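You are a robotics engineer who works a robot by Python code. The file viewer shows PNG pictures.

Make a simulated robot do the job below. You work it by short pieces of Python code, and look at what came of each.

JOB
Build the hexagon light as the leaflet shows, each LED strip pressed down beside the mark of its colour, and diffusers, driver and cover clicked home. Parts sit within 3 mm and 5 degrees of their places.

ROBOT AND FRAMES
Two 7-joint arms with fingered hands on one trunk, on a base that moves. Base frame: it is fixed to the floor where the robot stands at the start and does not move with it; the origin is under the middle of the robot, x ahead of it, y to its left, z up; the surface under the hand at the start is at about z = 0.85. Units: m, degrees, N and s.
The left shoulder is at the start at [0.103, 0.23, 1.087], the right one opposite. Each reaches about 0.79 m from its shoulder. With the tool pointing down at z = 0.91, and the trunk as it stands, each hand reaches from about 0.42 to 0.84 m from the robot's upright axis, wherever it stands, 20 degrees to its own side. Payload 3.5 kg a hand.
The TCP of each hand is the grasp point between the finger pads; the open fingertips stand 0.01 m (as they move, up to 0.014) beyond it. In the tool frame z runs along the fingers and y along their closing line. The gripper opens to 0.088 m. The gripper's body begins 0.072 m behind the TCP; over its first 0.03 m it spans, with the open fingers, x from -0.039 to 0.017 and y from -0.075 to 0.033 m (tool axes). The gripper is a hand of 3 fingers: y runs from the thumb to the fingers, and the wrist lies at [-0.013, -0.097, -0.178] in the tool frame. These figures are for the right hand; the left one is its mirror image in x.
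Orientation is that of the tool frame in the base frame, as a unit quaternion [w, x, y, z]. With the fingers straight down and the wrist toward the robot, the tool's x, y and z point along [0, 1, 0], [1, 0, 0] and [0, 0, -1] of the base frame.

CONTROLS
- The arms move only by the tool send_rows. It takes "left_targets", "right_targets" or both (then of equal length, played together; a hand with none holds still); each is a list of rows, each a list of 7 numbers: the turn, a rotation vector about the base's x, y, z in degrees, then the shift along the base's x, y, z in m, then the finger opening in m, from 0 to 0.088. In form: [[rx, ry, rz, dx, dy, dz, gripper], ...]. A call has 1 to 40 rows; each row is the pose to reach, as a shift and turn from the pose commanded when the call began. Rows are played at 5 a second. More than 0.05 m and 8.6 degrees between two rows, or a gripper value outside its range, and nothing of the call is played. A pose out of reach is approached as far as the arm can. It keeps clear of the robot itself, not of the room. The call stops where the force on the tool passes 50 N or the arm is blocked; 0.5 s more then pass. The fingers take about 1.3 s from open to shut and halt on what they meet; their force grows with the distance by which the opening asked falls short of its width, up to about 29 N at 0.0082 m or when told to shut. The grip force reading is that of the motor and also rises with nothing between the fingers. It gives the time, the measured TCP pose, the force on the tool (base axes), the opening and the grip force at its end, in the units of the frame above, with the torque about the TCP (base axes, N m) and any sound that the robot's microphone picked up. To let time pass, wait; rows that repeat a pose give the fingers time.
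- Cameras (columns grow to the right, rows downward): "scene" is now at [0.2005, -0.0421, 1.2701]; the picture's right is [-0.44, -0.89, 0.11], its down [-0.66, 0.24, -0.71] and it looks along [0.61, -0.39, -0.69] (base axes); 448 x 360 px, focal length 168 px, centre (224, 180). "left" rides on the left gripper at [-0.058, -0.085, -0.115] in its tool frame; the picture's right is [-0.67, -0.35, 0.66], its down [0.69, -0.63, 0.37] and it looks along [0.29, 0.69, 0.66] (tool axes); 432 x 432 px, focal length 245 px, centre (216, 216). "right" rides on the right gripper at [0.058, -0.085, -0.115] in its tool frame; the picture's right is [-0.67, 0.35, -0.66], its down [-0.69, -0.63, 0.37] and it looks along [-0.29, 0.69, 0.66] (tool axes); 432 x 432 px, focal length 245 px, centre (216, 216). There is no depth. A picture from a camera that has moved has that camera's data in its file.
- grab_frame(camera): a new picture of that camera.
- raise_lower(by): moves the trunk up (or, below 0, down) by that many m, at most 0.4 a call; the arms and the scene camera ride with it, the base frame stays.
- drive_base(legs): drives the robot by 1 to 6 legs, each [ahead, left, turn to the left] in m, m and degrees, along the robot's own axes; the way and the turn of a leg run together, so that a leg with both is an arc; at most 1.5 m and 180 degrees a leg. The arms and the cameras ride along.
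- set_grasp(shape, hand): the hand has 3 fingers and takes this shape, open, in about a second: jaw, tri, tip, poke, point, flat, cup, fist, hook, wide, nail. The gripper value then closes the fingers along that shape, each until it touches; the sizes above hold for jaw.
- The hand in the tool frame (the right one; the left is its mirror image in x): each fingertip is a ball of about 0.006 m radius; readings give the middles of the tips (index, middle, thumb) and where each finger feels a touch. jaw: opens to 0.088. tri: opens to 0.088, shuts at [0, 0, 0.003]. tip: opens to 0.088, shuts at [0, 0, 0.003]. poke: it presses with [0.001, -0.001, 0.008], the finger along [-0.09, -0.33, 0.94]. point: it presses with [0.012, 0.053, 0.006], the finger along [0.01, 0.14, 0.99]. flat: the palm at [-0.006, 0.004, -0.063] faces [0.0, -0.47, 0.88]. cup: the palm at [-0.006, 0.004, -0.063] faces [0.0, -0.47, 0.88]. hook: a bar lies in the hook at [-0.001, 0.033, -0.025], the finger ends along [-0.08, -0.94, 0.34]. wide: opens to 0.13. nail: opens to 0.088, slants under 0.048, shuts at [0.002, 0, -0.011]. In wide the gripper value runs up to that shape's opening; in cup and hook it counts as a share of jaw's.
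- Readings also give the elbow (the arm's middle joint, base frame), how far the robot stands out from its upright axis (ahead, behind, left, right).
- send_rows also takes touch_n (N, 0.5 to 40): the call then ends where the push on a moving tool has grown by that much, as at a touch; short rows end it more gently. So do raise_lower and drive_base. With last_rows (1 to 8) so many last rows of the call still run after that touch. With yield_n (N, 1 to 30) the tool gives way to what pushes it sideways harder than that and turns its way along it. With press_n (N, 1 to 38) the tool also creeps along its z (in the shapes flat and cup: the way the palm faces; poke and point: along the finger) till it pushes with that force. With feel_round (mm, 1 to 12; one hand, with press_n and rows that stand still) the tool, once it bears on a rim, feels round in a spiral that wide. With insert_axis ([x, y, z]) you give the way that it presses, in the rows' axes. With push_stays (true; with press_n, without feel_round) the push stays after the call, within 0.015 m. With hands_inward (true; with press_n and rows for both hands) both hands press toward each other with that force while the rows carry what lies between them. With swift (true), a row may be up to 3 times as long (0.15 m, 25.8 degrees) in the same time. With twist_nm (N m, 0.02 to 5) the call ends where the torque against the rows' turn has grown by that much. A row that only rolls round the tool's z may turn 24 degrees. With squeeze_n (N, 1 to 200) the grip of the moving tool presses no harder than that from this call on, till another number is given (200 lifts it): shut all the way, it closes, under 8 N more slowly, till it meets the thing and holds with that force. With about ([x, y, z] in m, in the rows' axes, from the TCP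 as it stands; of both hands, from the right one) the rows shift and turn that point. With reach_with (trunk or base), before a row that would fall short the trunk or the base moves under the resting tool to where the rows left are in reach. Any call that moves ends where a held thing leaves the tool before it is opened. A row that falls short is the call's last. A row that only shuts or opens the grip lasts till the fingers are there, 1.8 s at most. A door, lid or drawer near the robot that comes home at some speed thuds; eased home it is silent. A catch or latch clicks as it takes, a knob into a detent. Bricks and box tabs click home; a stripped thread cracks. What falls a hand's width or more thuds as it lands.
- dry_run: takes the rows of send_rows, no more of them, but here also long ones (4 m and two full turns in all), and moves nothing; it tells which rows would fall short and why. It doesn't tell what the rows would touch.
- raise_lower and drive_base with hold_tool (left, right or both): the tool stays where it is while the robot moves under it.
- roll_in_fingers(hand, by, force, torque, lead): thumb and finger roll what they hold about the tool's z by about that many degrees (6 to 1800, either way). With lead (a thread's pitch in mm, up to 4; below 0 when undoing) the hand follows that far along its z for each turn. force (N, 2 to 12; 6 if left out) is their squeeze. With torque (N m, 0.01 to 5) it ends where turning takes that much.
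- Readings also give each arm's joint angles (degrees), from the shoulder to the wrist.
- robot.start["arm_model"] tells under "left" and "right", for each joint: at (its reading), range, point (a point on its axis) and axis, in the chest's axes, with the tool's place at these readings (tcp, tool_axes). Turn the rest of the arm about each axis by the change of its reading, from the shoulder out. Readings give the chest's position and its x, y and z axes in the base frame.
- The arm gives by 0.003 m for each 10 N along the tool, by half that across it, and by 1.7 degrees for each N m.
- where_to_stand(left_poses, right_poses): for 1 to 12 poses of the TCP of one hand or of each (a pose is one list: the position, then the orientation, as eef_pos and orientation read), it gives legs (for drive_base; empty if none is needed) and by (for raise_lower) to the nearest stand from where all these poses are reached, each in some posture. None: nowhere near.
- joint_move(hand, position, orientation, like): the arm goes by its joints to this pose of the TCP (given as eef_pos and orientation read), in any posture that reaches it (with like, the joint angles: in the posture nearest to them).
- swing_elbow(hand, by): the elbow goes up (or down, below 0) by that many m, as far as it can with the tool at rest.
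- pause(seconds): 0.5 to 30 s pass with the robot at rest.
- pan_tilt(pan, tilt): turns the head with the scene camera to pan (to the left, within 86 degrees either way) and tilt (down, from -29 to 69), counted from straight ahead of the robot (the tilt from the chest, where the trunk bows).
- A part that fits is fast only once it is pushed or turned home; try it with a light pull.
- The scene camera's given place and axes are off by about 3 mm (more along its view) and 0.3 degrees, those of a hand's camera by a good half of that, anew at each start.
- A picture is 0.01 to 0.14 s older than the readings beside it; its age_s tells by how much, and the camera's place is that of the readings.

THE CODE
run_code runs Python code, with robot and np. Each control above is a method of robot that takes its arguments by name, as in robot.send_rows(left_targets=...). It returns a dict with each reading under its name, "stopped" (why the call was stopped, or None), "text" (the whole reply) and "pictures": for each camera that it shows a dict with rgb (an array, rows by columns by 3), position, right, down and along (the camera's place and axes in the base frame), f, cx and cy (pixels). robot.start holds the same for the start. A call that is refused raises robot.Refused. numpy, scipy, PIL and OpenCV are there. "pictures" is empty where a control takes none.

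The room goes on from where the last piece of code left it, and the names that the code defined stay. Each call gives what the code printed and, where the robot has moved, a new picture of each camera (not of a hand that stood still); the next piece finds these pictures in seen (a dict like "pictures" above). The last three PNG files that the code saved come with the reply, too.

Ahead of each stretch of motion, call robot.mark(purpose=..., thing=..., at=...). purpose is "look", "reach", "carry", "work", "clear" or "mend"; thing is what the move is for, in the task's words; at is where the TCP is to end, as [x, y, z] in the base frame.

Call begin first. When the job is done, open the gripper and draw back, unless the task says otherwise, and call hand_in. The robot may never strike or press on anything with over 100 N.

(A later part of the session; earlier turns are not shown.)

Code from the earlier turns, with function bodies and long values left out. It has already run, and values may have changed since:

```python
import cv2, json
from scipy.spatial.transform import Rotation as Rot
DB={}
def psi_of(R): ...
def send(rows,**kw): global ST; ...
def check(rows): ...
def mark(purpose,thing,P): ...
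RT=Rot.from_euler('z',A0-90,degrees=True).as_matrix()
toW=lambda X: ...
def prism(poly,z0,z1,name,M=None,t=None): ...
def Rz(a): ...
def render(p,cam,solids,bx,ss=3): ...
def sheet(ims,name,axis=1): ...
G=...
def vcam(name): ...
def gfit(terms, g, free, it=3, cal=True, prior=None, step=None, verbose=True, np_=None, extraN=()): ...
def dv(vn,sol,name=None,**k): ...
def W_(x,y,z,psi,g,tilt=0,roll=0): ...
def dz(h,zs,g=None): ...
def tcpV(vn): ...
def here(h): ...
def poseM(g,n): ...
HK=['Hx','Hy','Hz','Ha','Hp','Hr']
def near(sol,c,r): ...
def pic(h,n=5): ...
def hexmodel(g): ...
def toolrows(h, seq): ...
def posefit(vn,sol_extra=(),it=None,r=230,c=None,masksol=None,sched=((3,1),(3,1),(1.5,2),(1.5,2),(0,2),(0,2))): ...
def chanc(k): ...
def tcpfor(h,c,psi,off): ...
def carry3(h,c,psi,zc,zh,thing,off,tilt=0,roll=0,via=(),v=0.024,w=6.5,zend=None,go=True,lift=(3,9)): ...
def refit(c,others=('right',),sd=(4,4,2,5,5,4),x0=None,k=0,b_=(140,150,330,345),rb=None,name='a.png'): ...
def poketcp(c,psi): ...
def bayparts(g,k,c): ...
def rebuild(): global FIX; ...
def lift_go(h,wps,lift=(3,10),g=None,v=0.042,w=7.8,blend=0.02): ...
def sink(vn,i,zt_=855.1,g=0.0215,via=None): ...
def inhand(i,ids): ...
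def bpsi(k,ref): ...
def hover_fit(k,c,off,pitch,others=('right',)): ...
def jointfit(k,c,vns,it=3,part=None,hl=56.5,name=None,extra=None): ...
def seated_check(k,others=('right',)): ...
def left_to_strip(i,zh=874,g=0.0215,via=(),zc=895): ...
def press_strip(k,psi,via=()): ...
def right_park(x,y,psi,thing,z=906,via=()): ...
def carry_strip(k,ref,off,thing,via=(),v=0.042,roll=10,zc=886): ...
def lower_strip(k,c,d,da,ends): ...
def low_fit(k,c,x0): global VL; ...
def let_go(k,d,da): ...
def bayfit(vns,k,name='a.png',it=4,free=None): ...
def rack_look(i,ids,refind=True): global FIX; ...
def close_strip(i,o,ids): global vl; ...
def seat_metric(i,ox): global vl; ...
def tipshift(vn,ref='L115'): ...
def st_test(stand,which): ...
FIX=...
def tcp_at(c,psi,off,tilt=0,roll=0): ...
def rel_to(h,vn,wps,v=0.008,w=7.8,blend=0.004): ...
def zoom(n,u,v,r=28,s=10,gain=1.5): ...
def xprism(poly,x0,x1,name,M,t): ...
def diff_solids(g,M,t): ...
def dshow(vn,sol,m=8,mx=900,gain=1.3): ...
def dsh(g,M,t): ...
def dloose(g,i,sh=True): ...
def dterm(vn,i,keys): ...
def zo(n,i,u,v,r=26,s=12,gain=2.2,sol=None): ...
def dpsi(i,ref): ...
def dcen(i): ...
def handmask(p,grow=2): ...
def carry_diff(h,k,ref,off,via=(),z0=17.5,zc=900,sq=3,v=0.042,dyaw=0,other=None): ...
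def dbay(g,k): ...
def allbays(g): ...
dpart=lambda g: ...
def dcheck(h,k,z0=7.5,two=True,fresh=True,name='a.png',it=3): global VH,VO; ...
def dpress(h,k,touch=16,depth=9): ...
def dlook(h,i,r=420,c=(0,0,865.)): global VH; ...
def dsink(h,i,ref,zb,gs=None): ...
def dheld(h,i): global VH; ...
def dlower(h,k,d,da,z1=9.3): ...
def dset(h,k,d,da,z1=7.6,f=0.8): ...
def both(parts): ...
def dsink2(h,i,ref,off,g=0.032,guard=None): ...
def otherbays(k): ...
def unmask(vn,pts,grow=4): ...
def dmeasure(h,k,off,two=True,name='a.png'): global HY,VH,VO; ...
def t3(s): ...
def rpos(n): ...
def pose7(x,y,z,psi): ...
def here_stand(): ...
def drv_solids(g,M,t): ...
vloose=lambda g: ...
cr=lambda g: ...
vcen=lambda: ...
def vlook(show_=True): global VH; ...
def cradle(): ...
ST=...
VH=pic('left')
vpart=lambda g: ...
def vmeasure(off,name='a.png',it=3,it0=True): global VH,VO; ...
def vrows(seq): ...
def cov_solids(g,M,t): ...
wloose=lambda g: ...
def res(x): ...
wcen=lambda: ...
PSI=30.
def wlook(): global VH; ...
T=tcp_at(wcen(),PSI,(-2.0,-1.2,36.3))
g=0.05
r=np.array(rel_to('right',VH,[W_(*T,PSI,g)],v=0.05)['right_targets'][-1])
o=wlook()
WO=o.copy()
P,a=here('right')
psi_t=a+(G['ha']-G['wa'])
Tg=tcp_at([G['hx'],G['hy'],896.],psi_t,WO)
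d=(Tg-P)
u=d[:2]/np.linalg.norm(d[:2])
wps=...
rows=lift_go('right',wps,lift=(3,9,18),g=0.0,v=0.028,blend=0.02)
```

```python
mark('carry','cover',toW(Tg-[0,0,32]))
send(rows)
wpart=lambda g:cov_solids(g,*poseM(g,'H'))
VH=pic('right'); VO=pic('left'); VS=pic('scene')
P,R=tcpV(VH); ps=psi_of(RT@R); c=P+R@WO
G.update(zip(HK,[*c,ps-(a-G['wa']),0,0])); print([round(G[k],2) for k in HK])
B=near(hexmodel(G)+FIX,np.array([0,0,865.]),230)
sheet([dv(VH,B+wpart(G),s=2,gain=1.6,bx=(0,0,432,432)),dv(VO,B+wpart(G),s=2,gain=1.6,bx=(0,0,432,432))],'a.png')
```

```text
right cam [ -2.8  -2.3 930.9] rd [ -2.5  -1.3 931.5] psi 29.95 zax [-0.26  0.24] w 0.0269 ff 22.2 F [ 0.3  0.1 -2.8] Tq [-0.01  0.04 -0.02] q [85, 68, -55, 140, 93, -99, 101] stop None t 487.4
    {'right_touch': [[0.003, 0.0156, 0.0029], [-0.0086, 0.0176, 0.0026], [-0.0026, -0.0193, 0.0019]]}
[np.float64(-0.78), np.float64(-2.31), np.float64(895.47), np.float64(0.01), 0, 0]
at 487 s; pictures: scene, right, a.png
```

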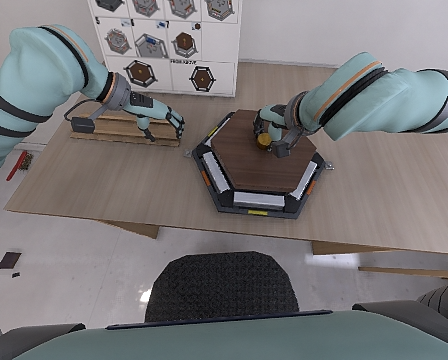

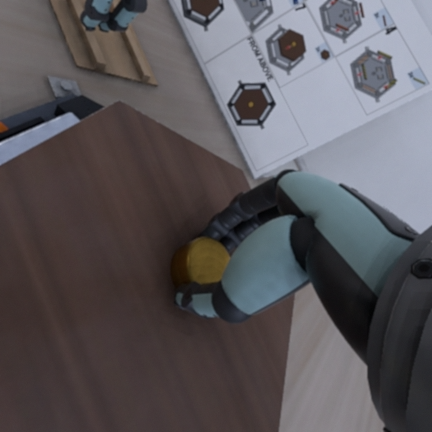

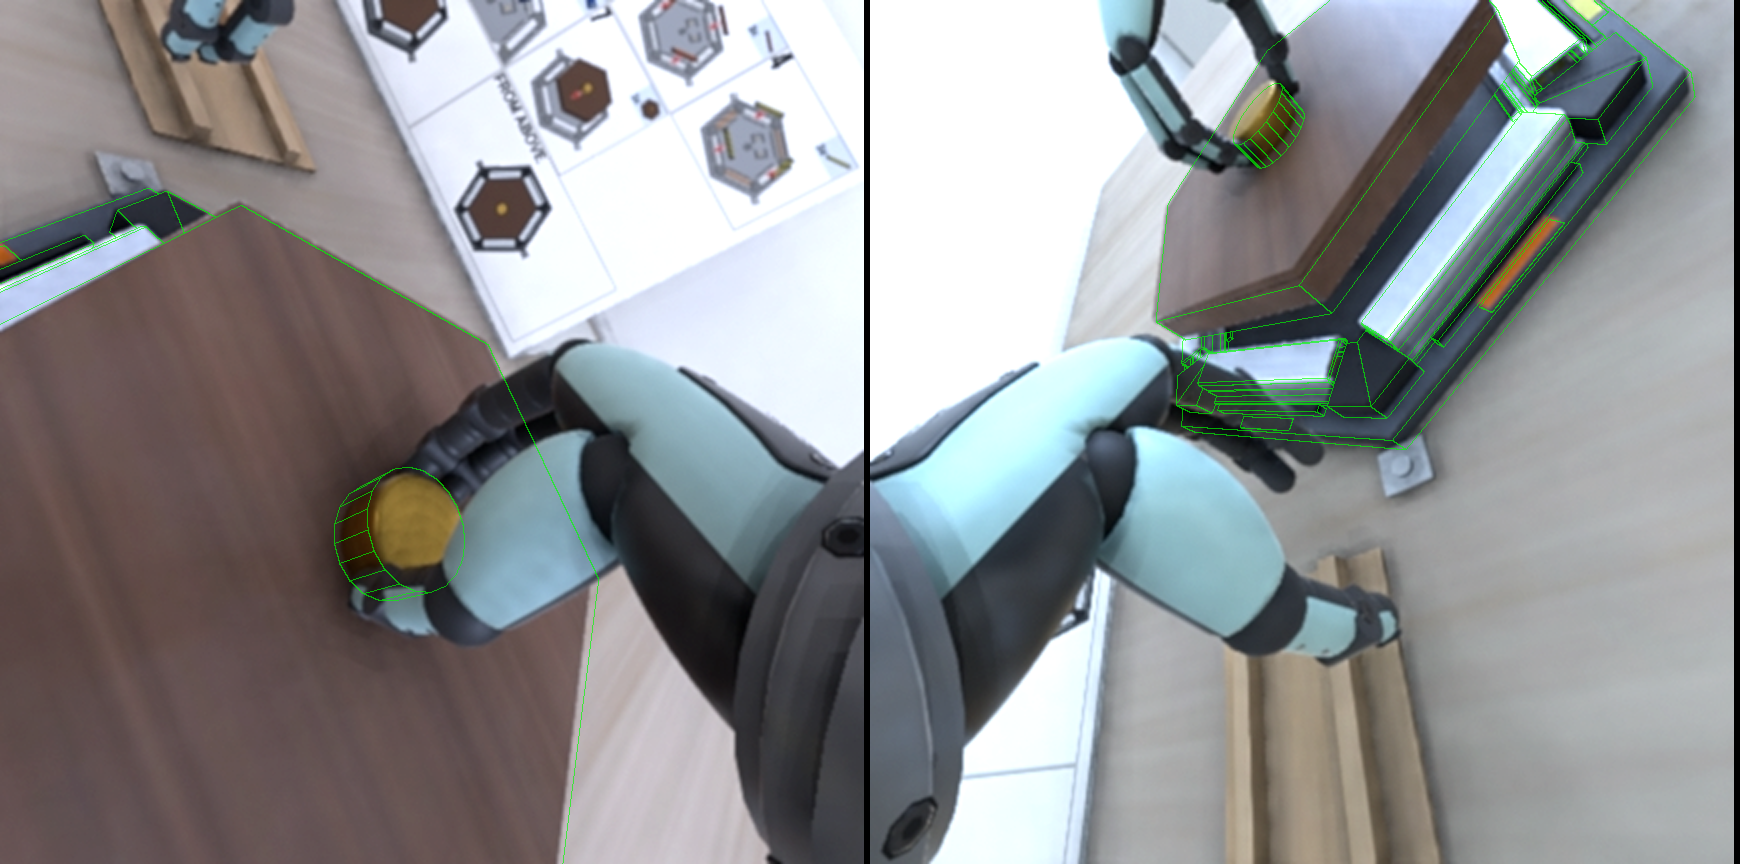

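```python
G['w_b']=6.
def cov_solids(g,M,t):
    Rr=g['w_A']/np.cos(np.pi/6); S_=[prism([(Rr*np.cos(a),Rr*np.sin(a)) for a in np.arange(6)*np.pi/3],g['w_b'],g['w_H'],'cov',M,t)]
    S_.append(prism([(g['w_r']*np.cos(a),g['w_r']*np.sin(a)) for a in np.arange(20)*np.pi/10],g['w_H'],g['w_H']+g['w_k'],'knob',M,t)); return S_
hc=np.array([G['hx'],G['hy'],G['zp']])
def wfit(vns,free=(),it=4,name='a.png',sd=(2,2,2,1.5,2,2),pad=4):
    terms=[]; B=near(hexmodel(G)+FIX,hc,230)
    for vn in vns:
        p=DB[vn]; H,W=p['rgb'].shape[:2]
        terms.append((vn,lambda g:B+wpart(g),list(HK)+list(free),dict(focus=wpart,pad=pad)))
        lab,_=render(p,vcam(vn),wpart(G),(0,0,W,H),1); mk=cv2.dilate((lab>0).astype(np.uint8),np.ones((7,7),np.uint8))>0
        terms.append((vn,lambda g:B,[],dict(pad=4,mask=mk)))
    pr={q:(G[q],s) for q,s in zip(HK,sd)}
    gfit(terms,G,list(HK)+list(free),it=it,cal=False,prior=pr,np_=np.array([1.,1,1,.08,.08,.08]),step={'Ha':.2,'Hp':.2,'Hr':.2},verbose=2)
    Mh,th=poseM(G,'H'); P,R=tcpV(vns[0]); o=R.T@(th-P)
    print('cover vs hex',(th-hc).round(2),'yaw %.2f'%(G['Ha']-G['ha']),'normal deg',np.degrees(Mh[:2,2]).round(2),'in hand',o.round(2))
    sheet([dv(vn,B+wpart(G),s=2,gain=1.6,bx=(0,0,432,432)) for vn in vns[:2]],name)
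    return o
```

```text
at 487 s; pictures: none, as the robot has not moved
```

```python
posefit(VO,wpart(G),c=np.array([0,0,865.]),r=300)
o=wfit([VH,VO,VS],free=('w_b',),it=6,pad=6)
o=wfit([VH,VO,VS],free=('w_b',),it=4)
sheet([dv(VS,B+wpart(G),s=7,gain=1.6,bx=(180,95,345,230))],'b.png')
```

```text
Hx=1.08(0.04) Hy=-1.73(0.05) Hz=896.06(0.06) Ha=1.72(0.03) Hp=1.71(0.03) Hr=-0.70(0.03) w_b=0.39(0.10)
rms ['R264 1.2', 'R264 3.3', 'L265 3.7', 'L265 4.1', 'S266 5.1', 'S266 7.8'] last step 0.47
L265 [0.88 0.76 0.05 0.   0.04 0.25]
R264 [ 0.54  0.72 -0.92 -0.03  0.17  0.04]
S266 [-0.39 -0.09 -0.6   0.    0.04 -0.03]
cover vs hex [ 2.01 -0.59 35.22] yaw 1.92 normal deg [1.69 0.75] in hand [-2.77 -0.92 35.81]
Hx=1.33(0.04) Hy=-1.67(0.04) Hz=896.06(0.06) Ha=1.80(0.03) Hp=1.88(0.02) Hr=-0.68(0.02) w_b=0.04(0.08)
rms ['R264 1.2', 'R264 3.0', 'L265 3.6', 'L265 4.1', 'S266 4.7', 'S266 7.9'] last step 0.02
L265 [ 0.81  0.7   0.04 -0.01  0.05  0.25]
R264 [ 0.63  1.03 -0.69  0.07  0.16  0.01]
S266 [-0.24  0.12 -0.46  0.03  0.03 -0.01]
cover vs hex [ 2.26 -0.53 35.22] yaw 2.00 normal deg [1.85 0.74] in hand [-2.86 -1.21 35.66]
at 487 s; pictures: a.png, b.png
```

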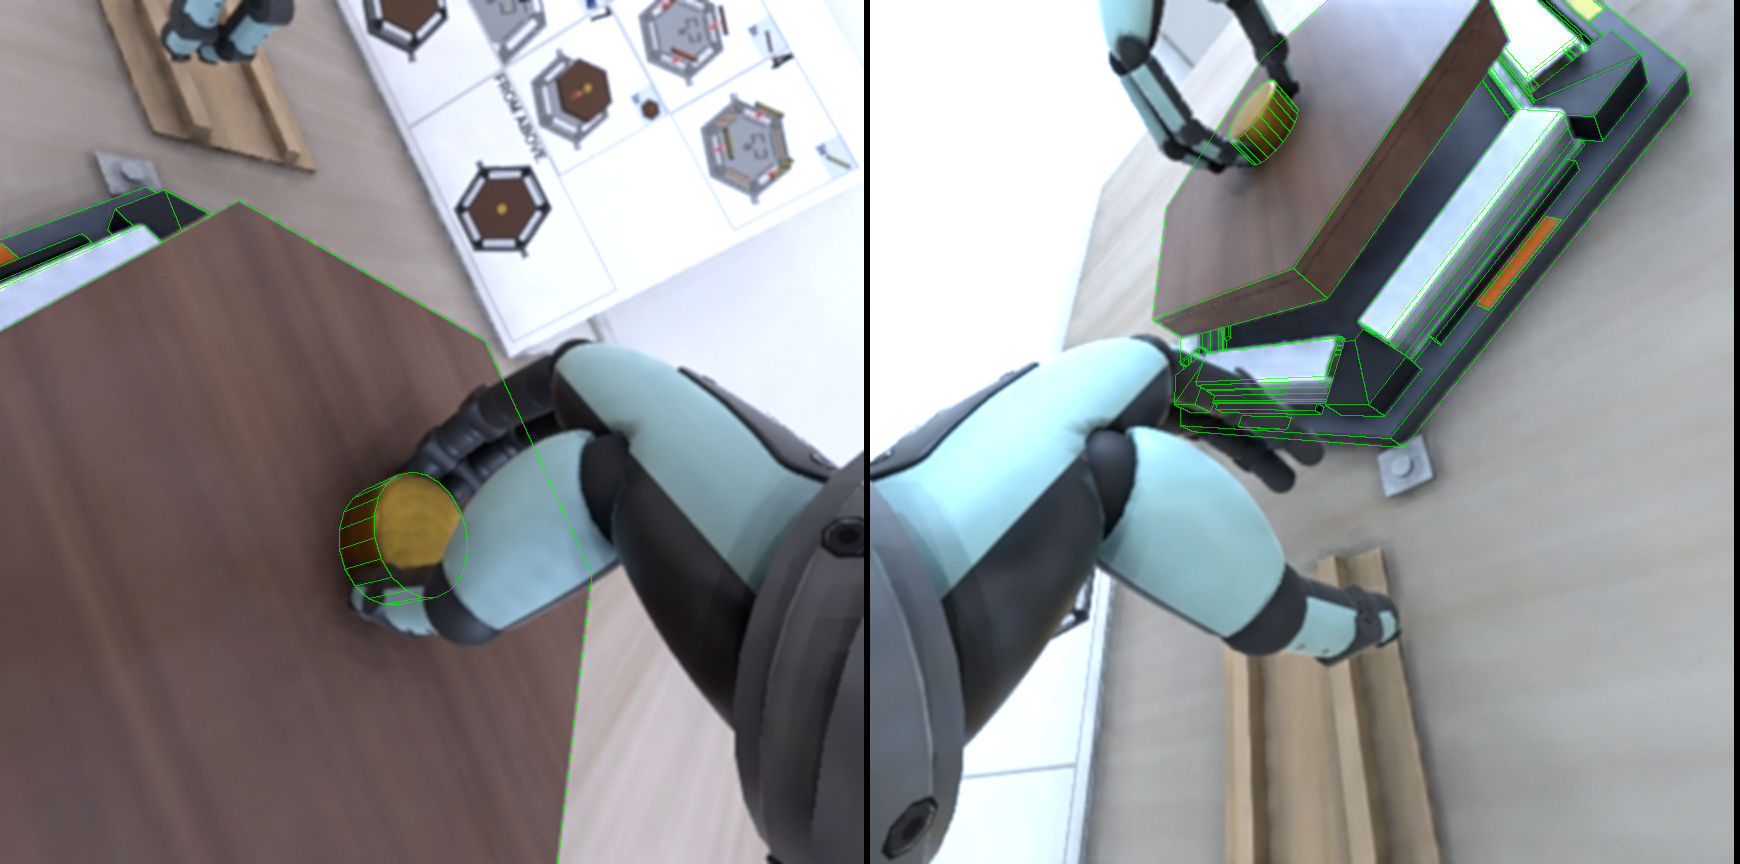

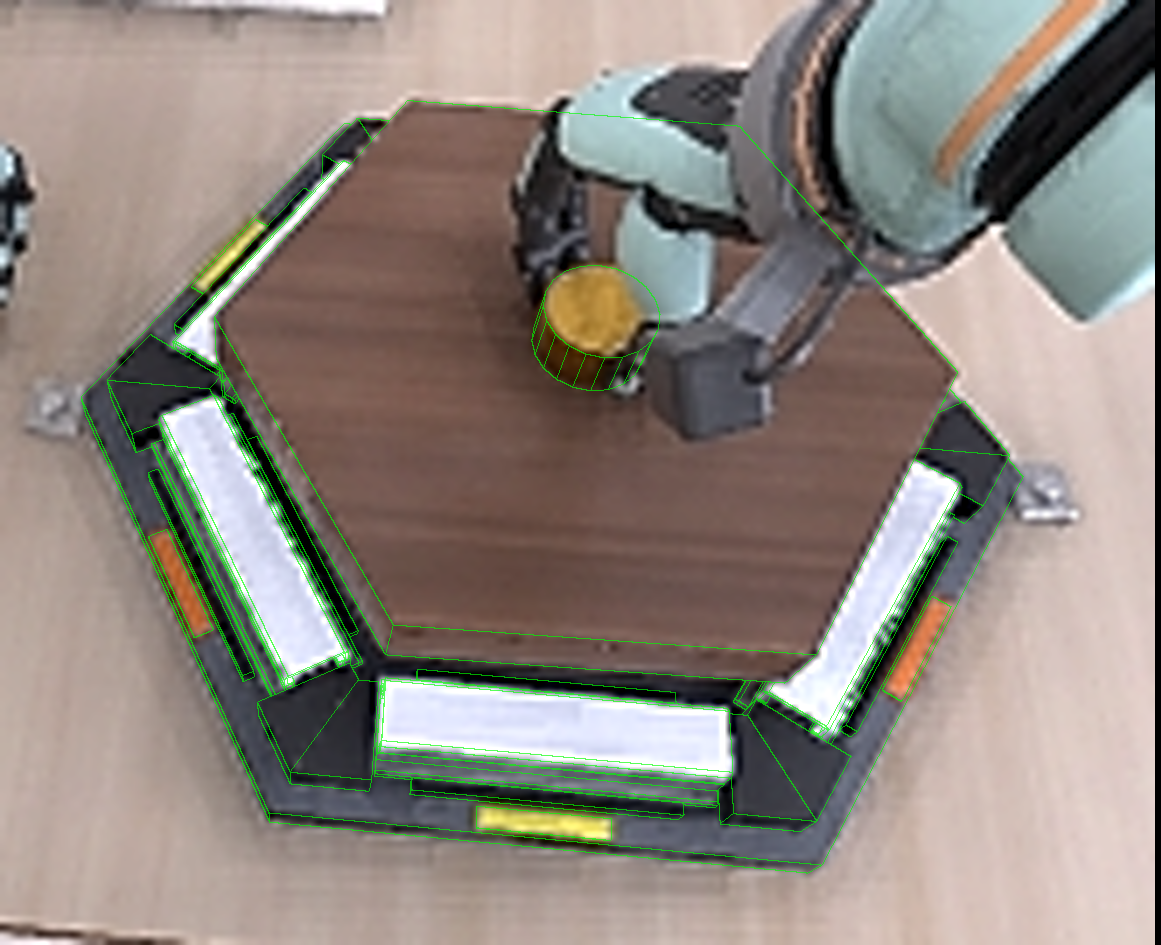

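```python
G['w_b']=0.
def wrows(z,n=4,fr=None,dxy=(0,0),dyaw=0.,lev=1.):
    Mh,th=poseM(G,'H'); P,R=tcpV(VH); Mt=Rz(G['ha']+dyaw); tt=np.array([G['hx']+dxy[0],G['hy']+dxy[1],z])
    rv=Rot.from_matrix(Mt@Mh.T).as_rotvec(); rv[:2]*=lev; out=[]
    fr=fr or [(min(1,(i+1)/(n-1)) if n>1 else 1,(i+1)/n) for i in range(n)]
    for f,fz in fr:
        dR=Rot.from_rotvec(rv*f).as_matrix(); c=th+(tt-th)*np.array([f,f,fz]); Pn=c+dR@(P-th)
        out.append([float(v) for v in np.degrees(RT@rv*f)]+[float(v) for v in RT@(Pn-P)/1000]+[0.0])
    print(np.round(np.array(out)*[1,1,1,1000,1000,1000,1],2)); return {'right_targets':out}
def wmeas(it=5,**kw):
    global VH,VO,VS,WREL
    VH=pic('right'); VO=pic('left'); VS=pic('scene'); P,R=tcpV(VH)
    M=R@WREL[0]; t=P+R@WREL[1]; e=Rot.from_matrix(M).as_euler('ZYX',degrees=True); G.update(zip(HK,[*t,*e]))
    assert np.abs(poseM(G,'H')[0]-M).max()<1e-3
    posefit(VO,wpart(G),c=np.array([0,0,865.]),r=300)
    o=wfit([VH,VO,VS],it=it,pad=5,**kw); wkeep(); return o
def wkeep():
    global WREL
    P,R=tcpV(VH); M,t=poseM(G,'H'); WREL=(R.T@M,R.T@(t-P))
wkeep()
M,t=poseM(G,'H'); print(Rot.from_matrix(M).as_euler('ZYX',degrees=True),[G[k] for k in HK[3:]])
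send(wrows(886.5,n=4))
o=wmeas()
```

```text
[ 1.801   1.8774 -0.6787] [np.float64(1.801021998153794), np.float64(1.8773528745836585), np.float64(-0.6787415371500407)]
[[-0.66  0.04 -0.67  0.53  1.02 -2.43  0.  ]
 [-1.33  0.08 -1.34  1.06  2.04 -4.86  0.  ]
 [-1.99  0.12 -2.01  1.6   3.06 -7.29  0.  ]
 [-1.99  0.12 -2.01  1.6   3.06 -9.68  0.  ]]
right cam [ -5.8  -2.2 922.1] rd [ -5.6   0.1 921.1] psi 27.90 zax [1.82 0.66] w 0.0268 ff 21.8 F [-0.1  0.1 -3.8] Tq [ 0.    0.   -0.03] q [87, 65, -58, 139, 92, -103, 105] stop None t 488.5
    {'right_touch': [[0.0033, 0.0162, 0.0034], [-0.0086, 0.0169, 0.003], [-0.0017, -0.0185, 0.0025]]}
Hx=-2.18(0.03) Hy=-0.80(0.05) Hz=886.56(0.06) Ha=-0.89(0.03) Hp=0.49(0.02) Hr=-0.35(0.02)
rms ['R267 1.1', 'R267 2.8', 'L268 3.5', 'L268 4.8', 'S269 4.9', 'S269 7.7'] last step 0.07
L268 [ 1.33  0.93 -0.21  0.01 -0.07  0.17]
R267 [ 0.63 -0.09  0.69  0.13  0.04 -0.14]
S269 [-0.53  0.15 -0.79  0.02  0.05 -0.03]
cover vs hex [-1.25  0.34 25.72] yaw -0.68 normal deg [0.5  0.34] in hand [-2.12 -1.45 35.78]
at 489 s; pictures: scene, right, a.png
```

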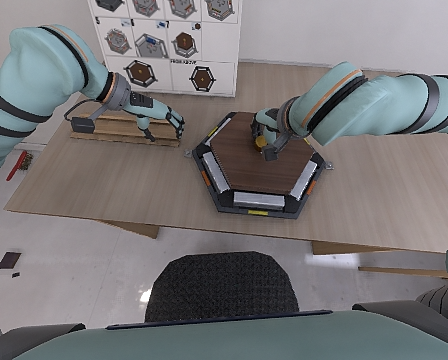

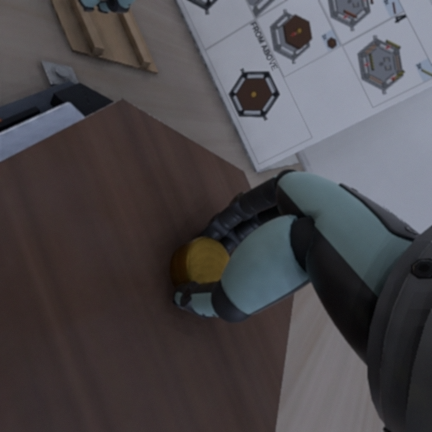

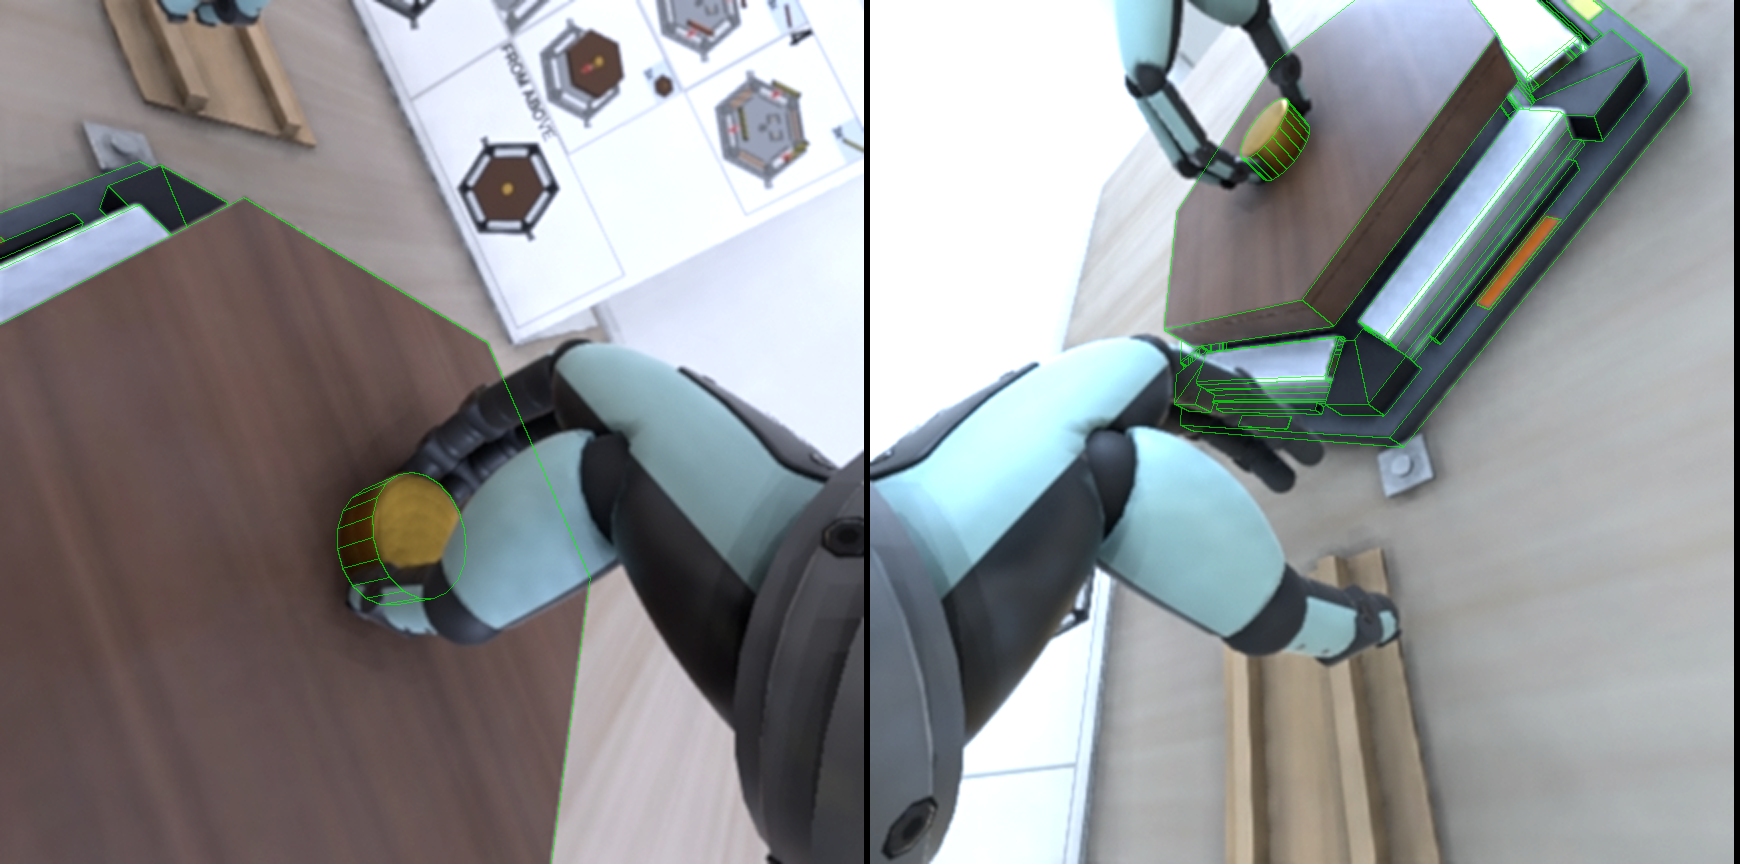

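```python
fr=[(0.6,0.05),(1,0.11),(1,0.19),(1,0.28),(1,0.38),(1,0.5),(1,0.62),(1,0.74),(1,0.87),(1,1)]
send(wrows(862.,fr=fr,dyaw=-0.1,dxy=(-0.1,0)),touch_n=5)
P,R=tcpV(pic('right')); print(P)
o=wmeas()
```

```text
[[ -0.35  -0.07   0.35  -0.53  -0.32  -1.25   0.  ]
 [ -0.59  -0.11   0.58  -0.89  -0.53  -2.74   0.  ]
 [ -0.59  -0.11   0.58  -0.89  -0.53  -4.7    0.  ]
 [ -0.59  -0.11   0.58  -0.89  -0.53  -6.91   0.  ]
 [ -0.59  -0.11   0.58  -0.89  -0.53  -9.37   0.  ]
 [ -0.59  -0.11   0.58  -0.89  -0.53 -12.31   0.  ]
 [ -0.59  -0.11   0.58  -0.89  -0.53 -15.26   0.  ]
 [ -0.59  -0.11   0.58  -0.89  -0.53 -18.21   0.  ]
 [ -0.59  -0.11   0.58  -0.89  -0.53 -21.4    0.  ]
 [ -0.59  -0.11   0.58  -0.89  -0.53 -24.59   0.  ]]
right cam [ -4.9  -2.7 908.9] rd [ -5.8  -2.2 908.3] psi 28.42 zax [2.26 1.08] w 0.0268 ff 21.8 F [ 0.3  0.7 -0.5] Tq [-0.04  0.01  0.03] q [85, 65, -59, 140, 89, -103, 105] stop stopped in row 9 (right hand): the force on the tool changed by as much as was asked; the commanded pose now lies on the row's line, as far along as the tool got t 490.8
    {'right_touch': [[0.0024, 0.0158, 0.003], [-0.0091, 0.0173, 0.0042], [-0.0021, -0.0197, 0.0042]], 'stopped in row 9 (right hand)': "the force on the tool changed by as much as was asked; the commanded pose now lies on the row's line, as far along as the tool got"}
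[ -4.9124  -2.6538 908.8972]
Hx=-2.15(0.04) Hy=-2.98(0.05) Hz=874.17(0.04) Ha=-0.19(0.03) Hp=1.65(0.03) Hr=-1.62(0.03)
rms ['R271 1.3', 'R271 3.3', 'L272 4.3', 'L272 4.5', 'S273 5.0', 'S273 7.8'] last step 0.26
L272 [ 1.87  0.71 -0.56 -0.08 -0.21  0.15]
R271 [ 0.48  0.21  0.09  0.07 -0.1  -0.04]
S273 [-0.53  0.17 -0.24  0.02  0.06 -0.06]
cover vs hex [-1.22 -1.84 13.33] yaw 0.02 normal deg [1.65 1.62] in hand [-0.6  -1.64 34.85]
at 491 s; pictures: scene, right, a.png
```

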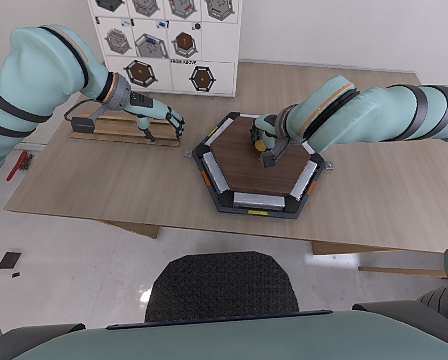

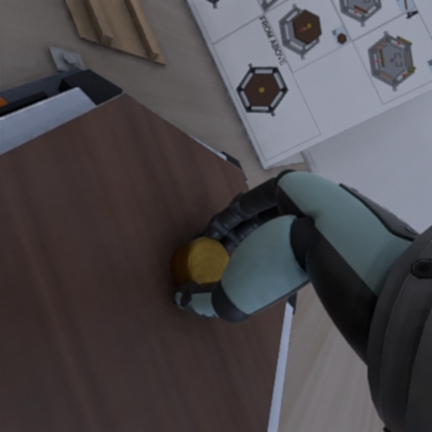

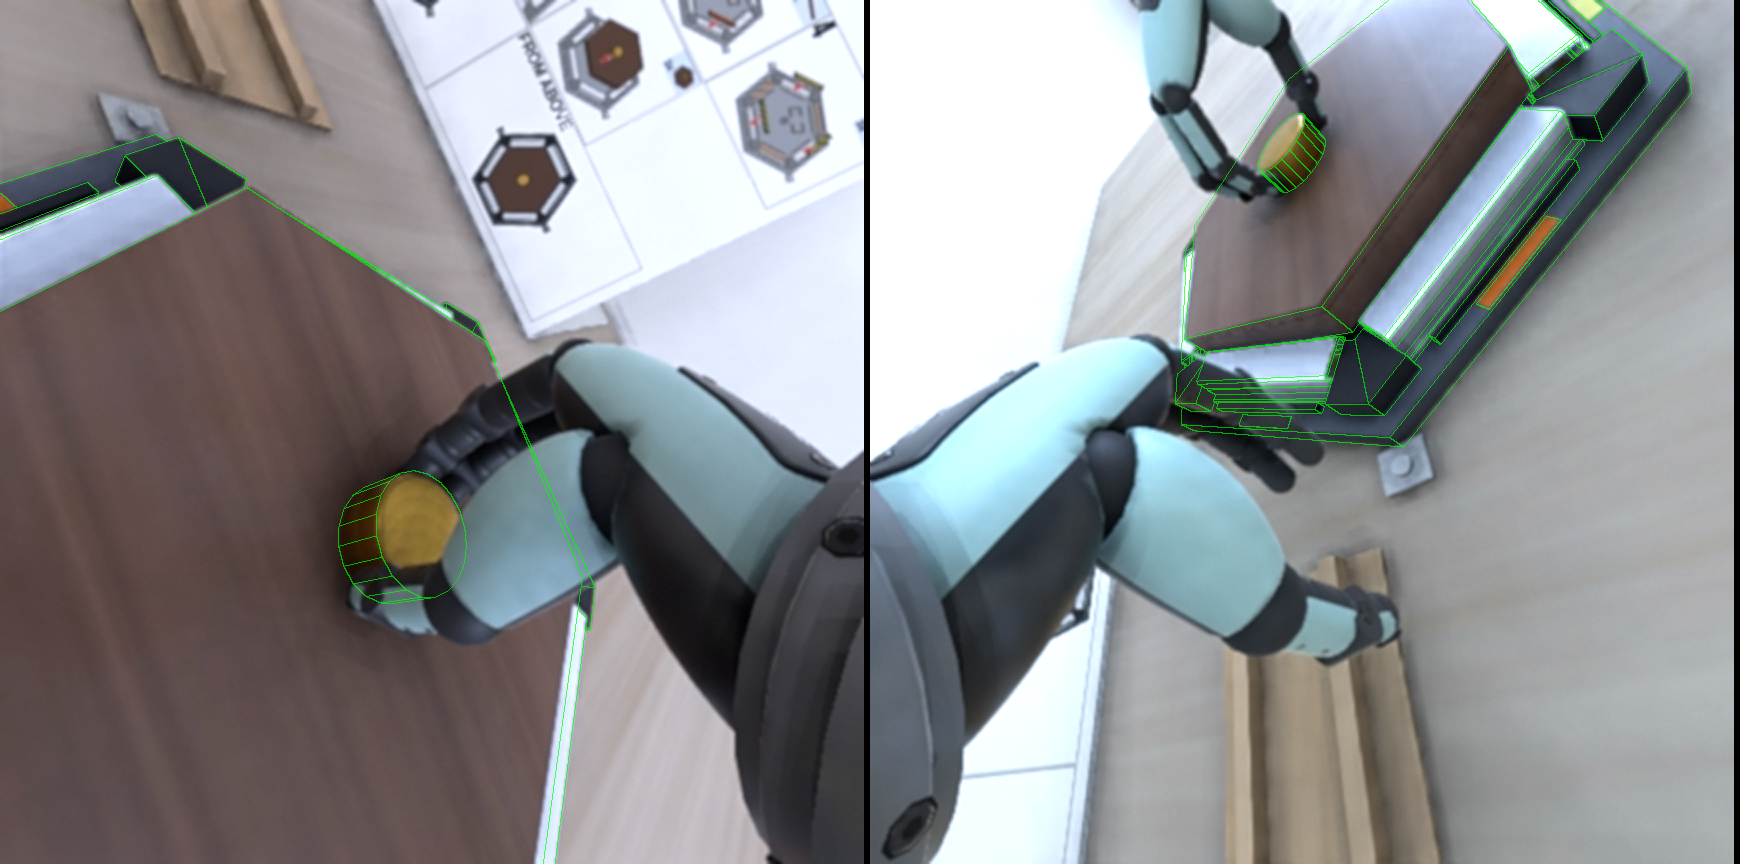

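```python
fr=[(0.5,-0.08),(1,-0.08),(1,0.1),(1,0.3),(1,0.5)]
send(wrows(862.,fr=fr,dyaw=0,dxy=(0.3,0.4),lev=0.4),touch_n=5)
o=wmeas()
```

```text
[[-0.43 -0.16 -0.02  0.61 -0.89  0.96  0.  ]
 [-0.87 -0.32 -0.04  1.23 -1.78  0.94  0.  ]
 [-0.87 -0.32 -0.04  1.23 -1.78 -1.25  0.  ]
 [-0.87 -0.32 -0.04  1.23 -1.78 -3.68  0.  ]
 [-0.87 -0.32 -0.04  1.23 -1.78 -6.12  0.  ]]
right cam [ -2.7  -1.1 902.8] rd [ -3.1   0.3 902.7] psi 28.43 zax [2.99 1.61] w 0.0266 ff 22.1 F [-0.8 -1.8 -2.5] Tq [-0.02 -0.03  0.03] q [84, 64, -60, 140, 88, -103, 105] stop None t 492.1
    {'right_touch': [[0.0033, 0.0154, 0.0028], [-0.0092, 0.0163, 0.0027], [-0.0011, -0.0195, 0.0031]]}
Hx=-0.49(0.03) Hy=-0.60(0.04) Hz=867.03(0.03) Ha=-0.38(0.02) Hp=1.42(0.02) Hr=-0.97(0.02)
rms ['R274 1.1', 'R274 3.1', 'L275 4.1', 'L275 4.8', 'S276 5.0', 'S276 8.0'] last step 0.04
L275 [-0.81  0.1   0.19 -0.05 -0.08  0.13]
R274 [ 0.31  0.1   0.16  0.27 -0.01  0.05]
S276 [ 0.13  0.02 -0.24 -0.   -0.01 -0.04]
cover vs hex [0.43 0.54 6.19] yaw -0.18 normal deg [1.43 0.96] in hand [-0.33 -1.47 36.02]
at 492 s; pictures: scene, right, a.png
```

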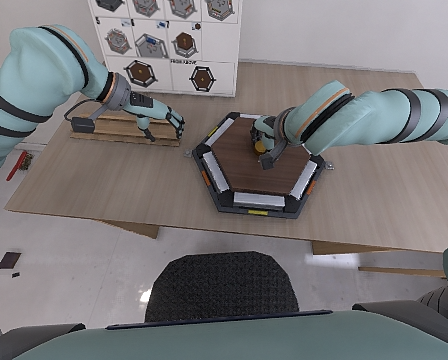

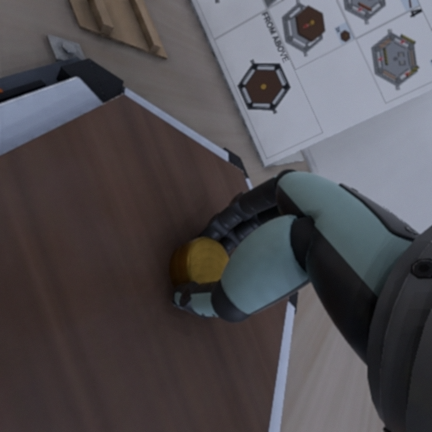

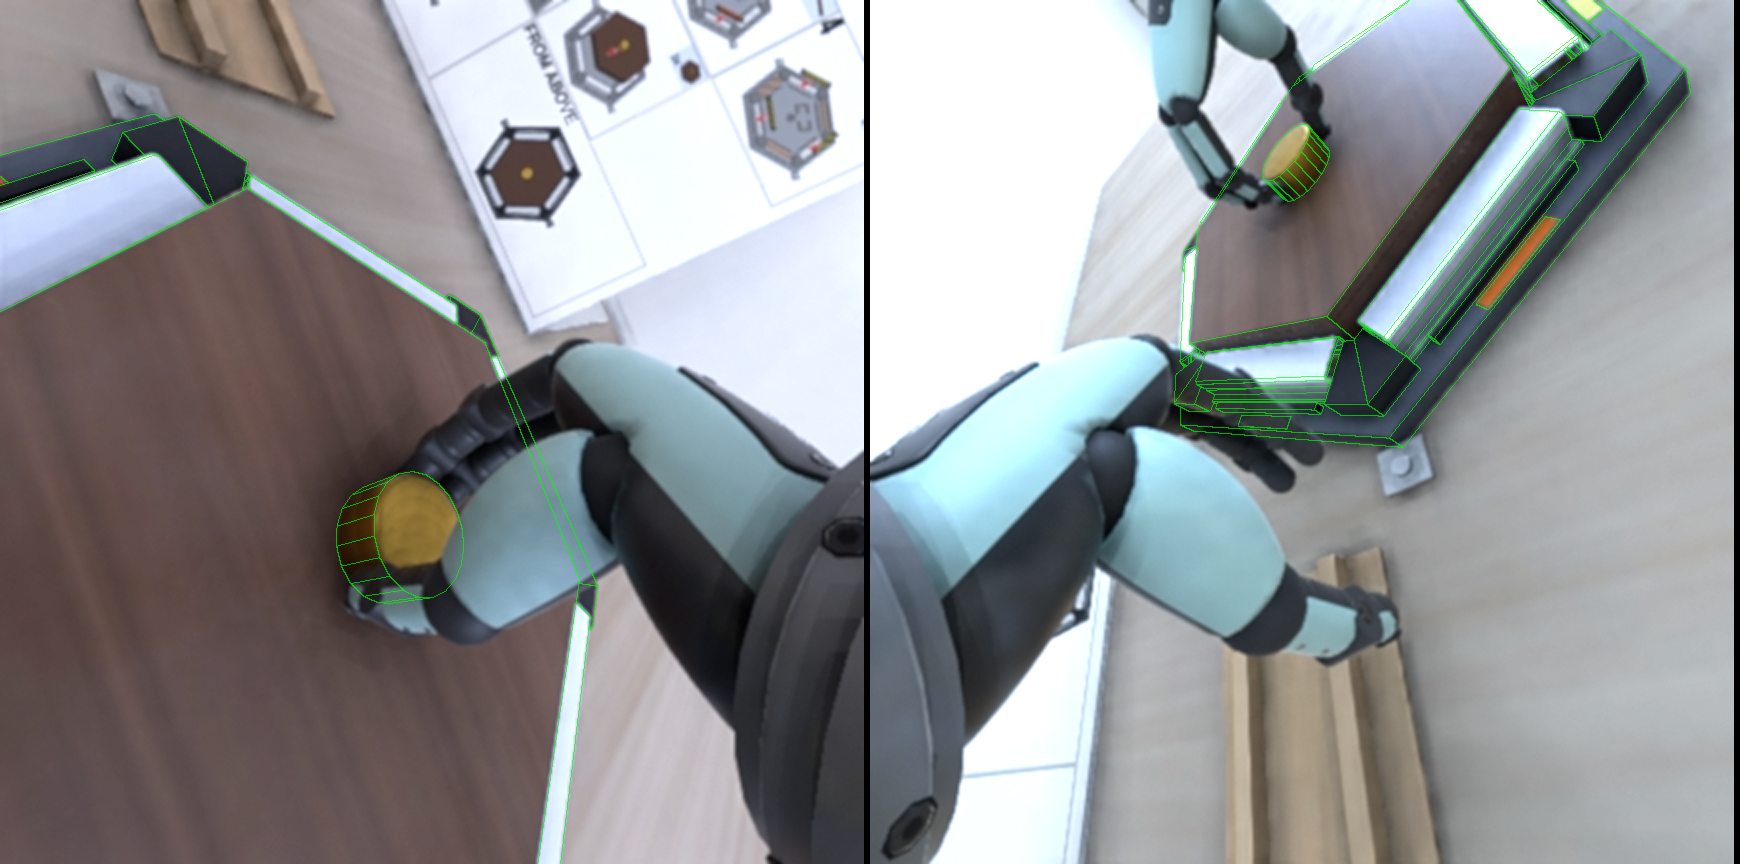

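```python
fr=[(0.5,0.12),(1,0.3),(1,0.5),(1,0.75),(1,1)]
send(wrows(856.,fr=fr,dyaw=0,dxy=(0.1,0.1),lev=0.3),touch_n=7)
o=wmeas()
```

```text
[[ -0.25  -0.04   0.08  -0.17   0.4   -1.33   0.  ]
 [ -0.51  -0.09   0.16  -0.33   0.81  -3.33   0.  ]
 [ -0.51  -0.09   0.16  -0.33   0.81  -5.54   0.  ]
 [ -0.51  -0.09   0.16  -0.33   0.81  -8.29   0.  ]
 [ -0.51  -0.09   0.16  -0.33   0.81 -11.05   0.  ]]
right cam [ -5.2  -1.1 899.4] rd [ -5.6  -0.1 899.3] psi 28.52 zax [3.49 2.03] w 0.0266 ff 22.4 F [-0.  -0.9 -0.1] Tq [-0.03 -0.03  0.  ] q [84, 63, -61, 140, 87, -104, 106] stop stopped in row 5 (right hand): the force on the tool changed by as much as was asked; the commanded pose now lies on the row's line, as far along as the tool got t 493.6
    {'right_touch': [[0.003, 0.0149, 0.0031], [-0.0089, 0.0165, 0.0035], [-0.0011, -0.0202, 0.0032]], 'heard': 'snap', 'stopped in row 5 (right hand)': "the force on the tool changed by as much as was asked; the commanded pose now lies on the row's line, as far along as the tool got"}
Hx=-1.25(0.03) Hy=-1.45(0.04) Hz=863.55(0.03) Ha=-0.46(0.02) Hp=0.00(0.02) Hr=0.01(0.02)
rms ['R277 1.1', 'R277 3.1', 'L278 3.9', 'L278 4.7', 'S279 5.1', 'S279 7.8'] last step 0.03
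L278 [-0.93  0.58  0.25  0.02 -0.04  0.07]
R277 [-0.44  0.2   0.    0.07  0.06  0.01]
S279 [-0.13  0.01 -0.42  0.    0.01 -0.06]
cover vs hex [-0.33 -0.31  2.71] yaw -0.26 normal deg [ 0.   -0.01] in hand [-0.91 -2.25 35.78]
at 494 s; pictures: scene, right, a.png
```

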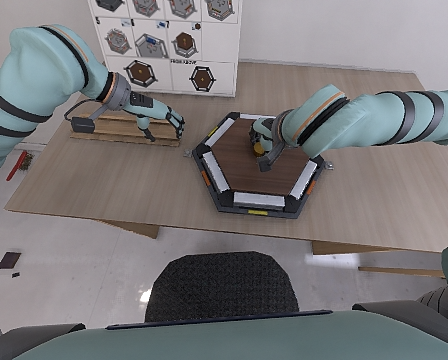

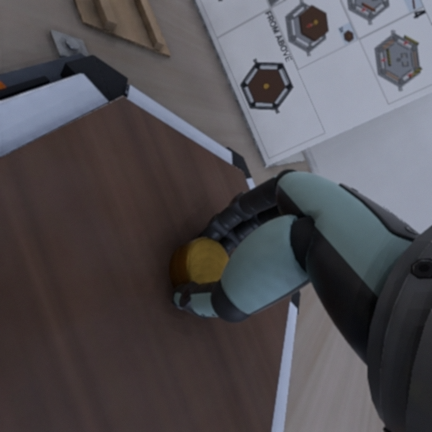

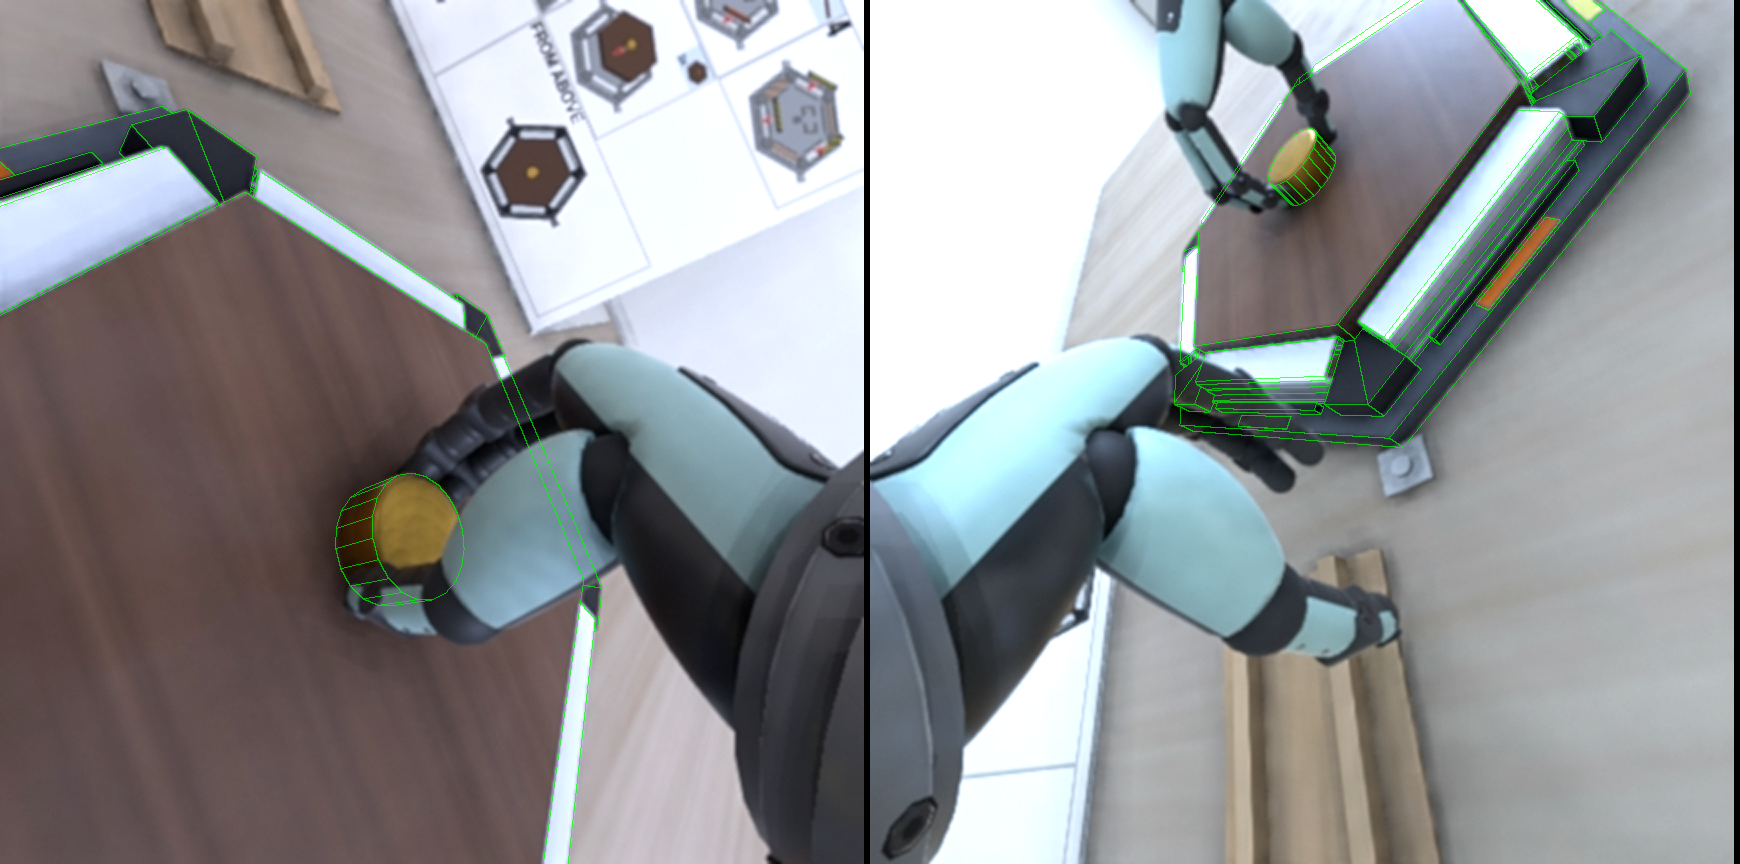

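```python
P,a=here('right'); mark('work','cover',toW(P+[0,0,2]))
send(dz('right',[0.7,1.4,2.1,2.8,3.4,4.0],0.0),touch_n=5)
o=wmeas()
```

```text
right cam [ -4.8  -1.  899.7] rd [ -5.3  -0.1 899.5] psi 28.58 zax [3.48 2.02] w 0.0266 ff 22.3 F [-2.9 -1.6 -3.1] Tq [-0.02 -0.03  0.01] q [84, 64, -61, 140, 87, -104, 106] stop stopped in row 5 (right hand): the force on the tool changed by as much as was asked; the commanded pose now lies on the row's line, as far along as the tool got t 495.1
    {'right_touch': [[0.0031, 0.0157, 0.0033], [-0.009, 0.0169, 0.0027], [-0.001, -0.0195, 0.0035]], 'stopped in row 5 (right hand)': "the force on the tool changed by as much as was asked; the commanded pose now lies on the row's line, as far along as the tool got"}
Hx=-1.25(0.03) Hy=-1.43(0.04) Hz=863.54(0.03) Ha=-0.61(0.02) Hp=-0.03(0.02) Hr=-0.02(0.02)
rms ['R280 1.1', 'R280 3.1', 'L281 3.9', 'L281 4.6', 'S282 5.1', 'S282 8.1'] last step 0.03
L281 [-0.9   0.63  0.23  0.04 -0.05  0.07]
R280 [-0.66 -0.11 -0.01  0.    0.08  0.02]
S282 [-0.13 -0.07 -0.46 -0.01  0.01 -0.06]
cover vs hex [-0.32 -0.29  2.69] yaw -0.41 normal deg [-0.03  0.02] in hand [-0.72 -2.11 36.01]
at 495 s; pictures: scene, a.png
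```

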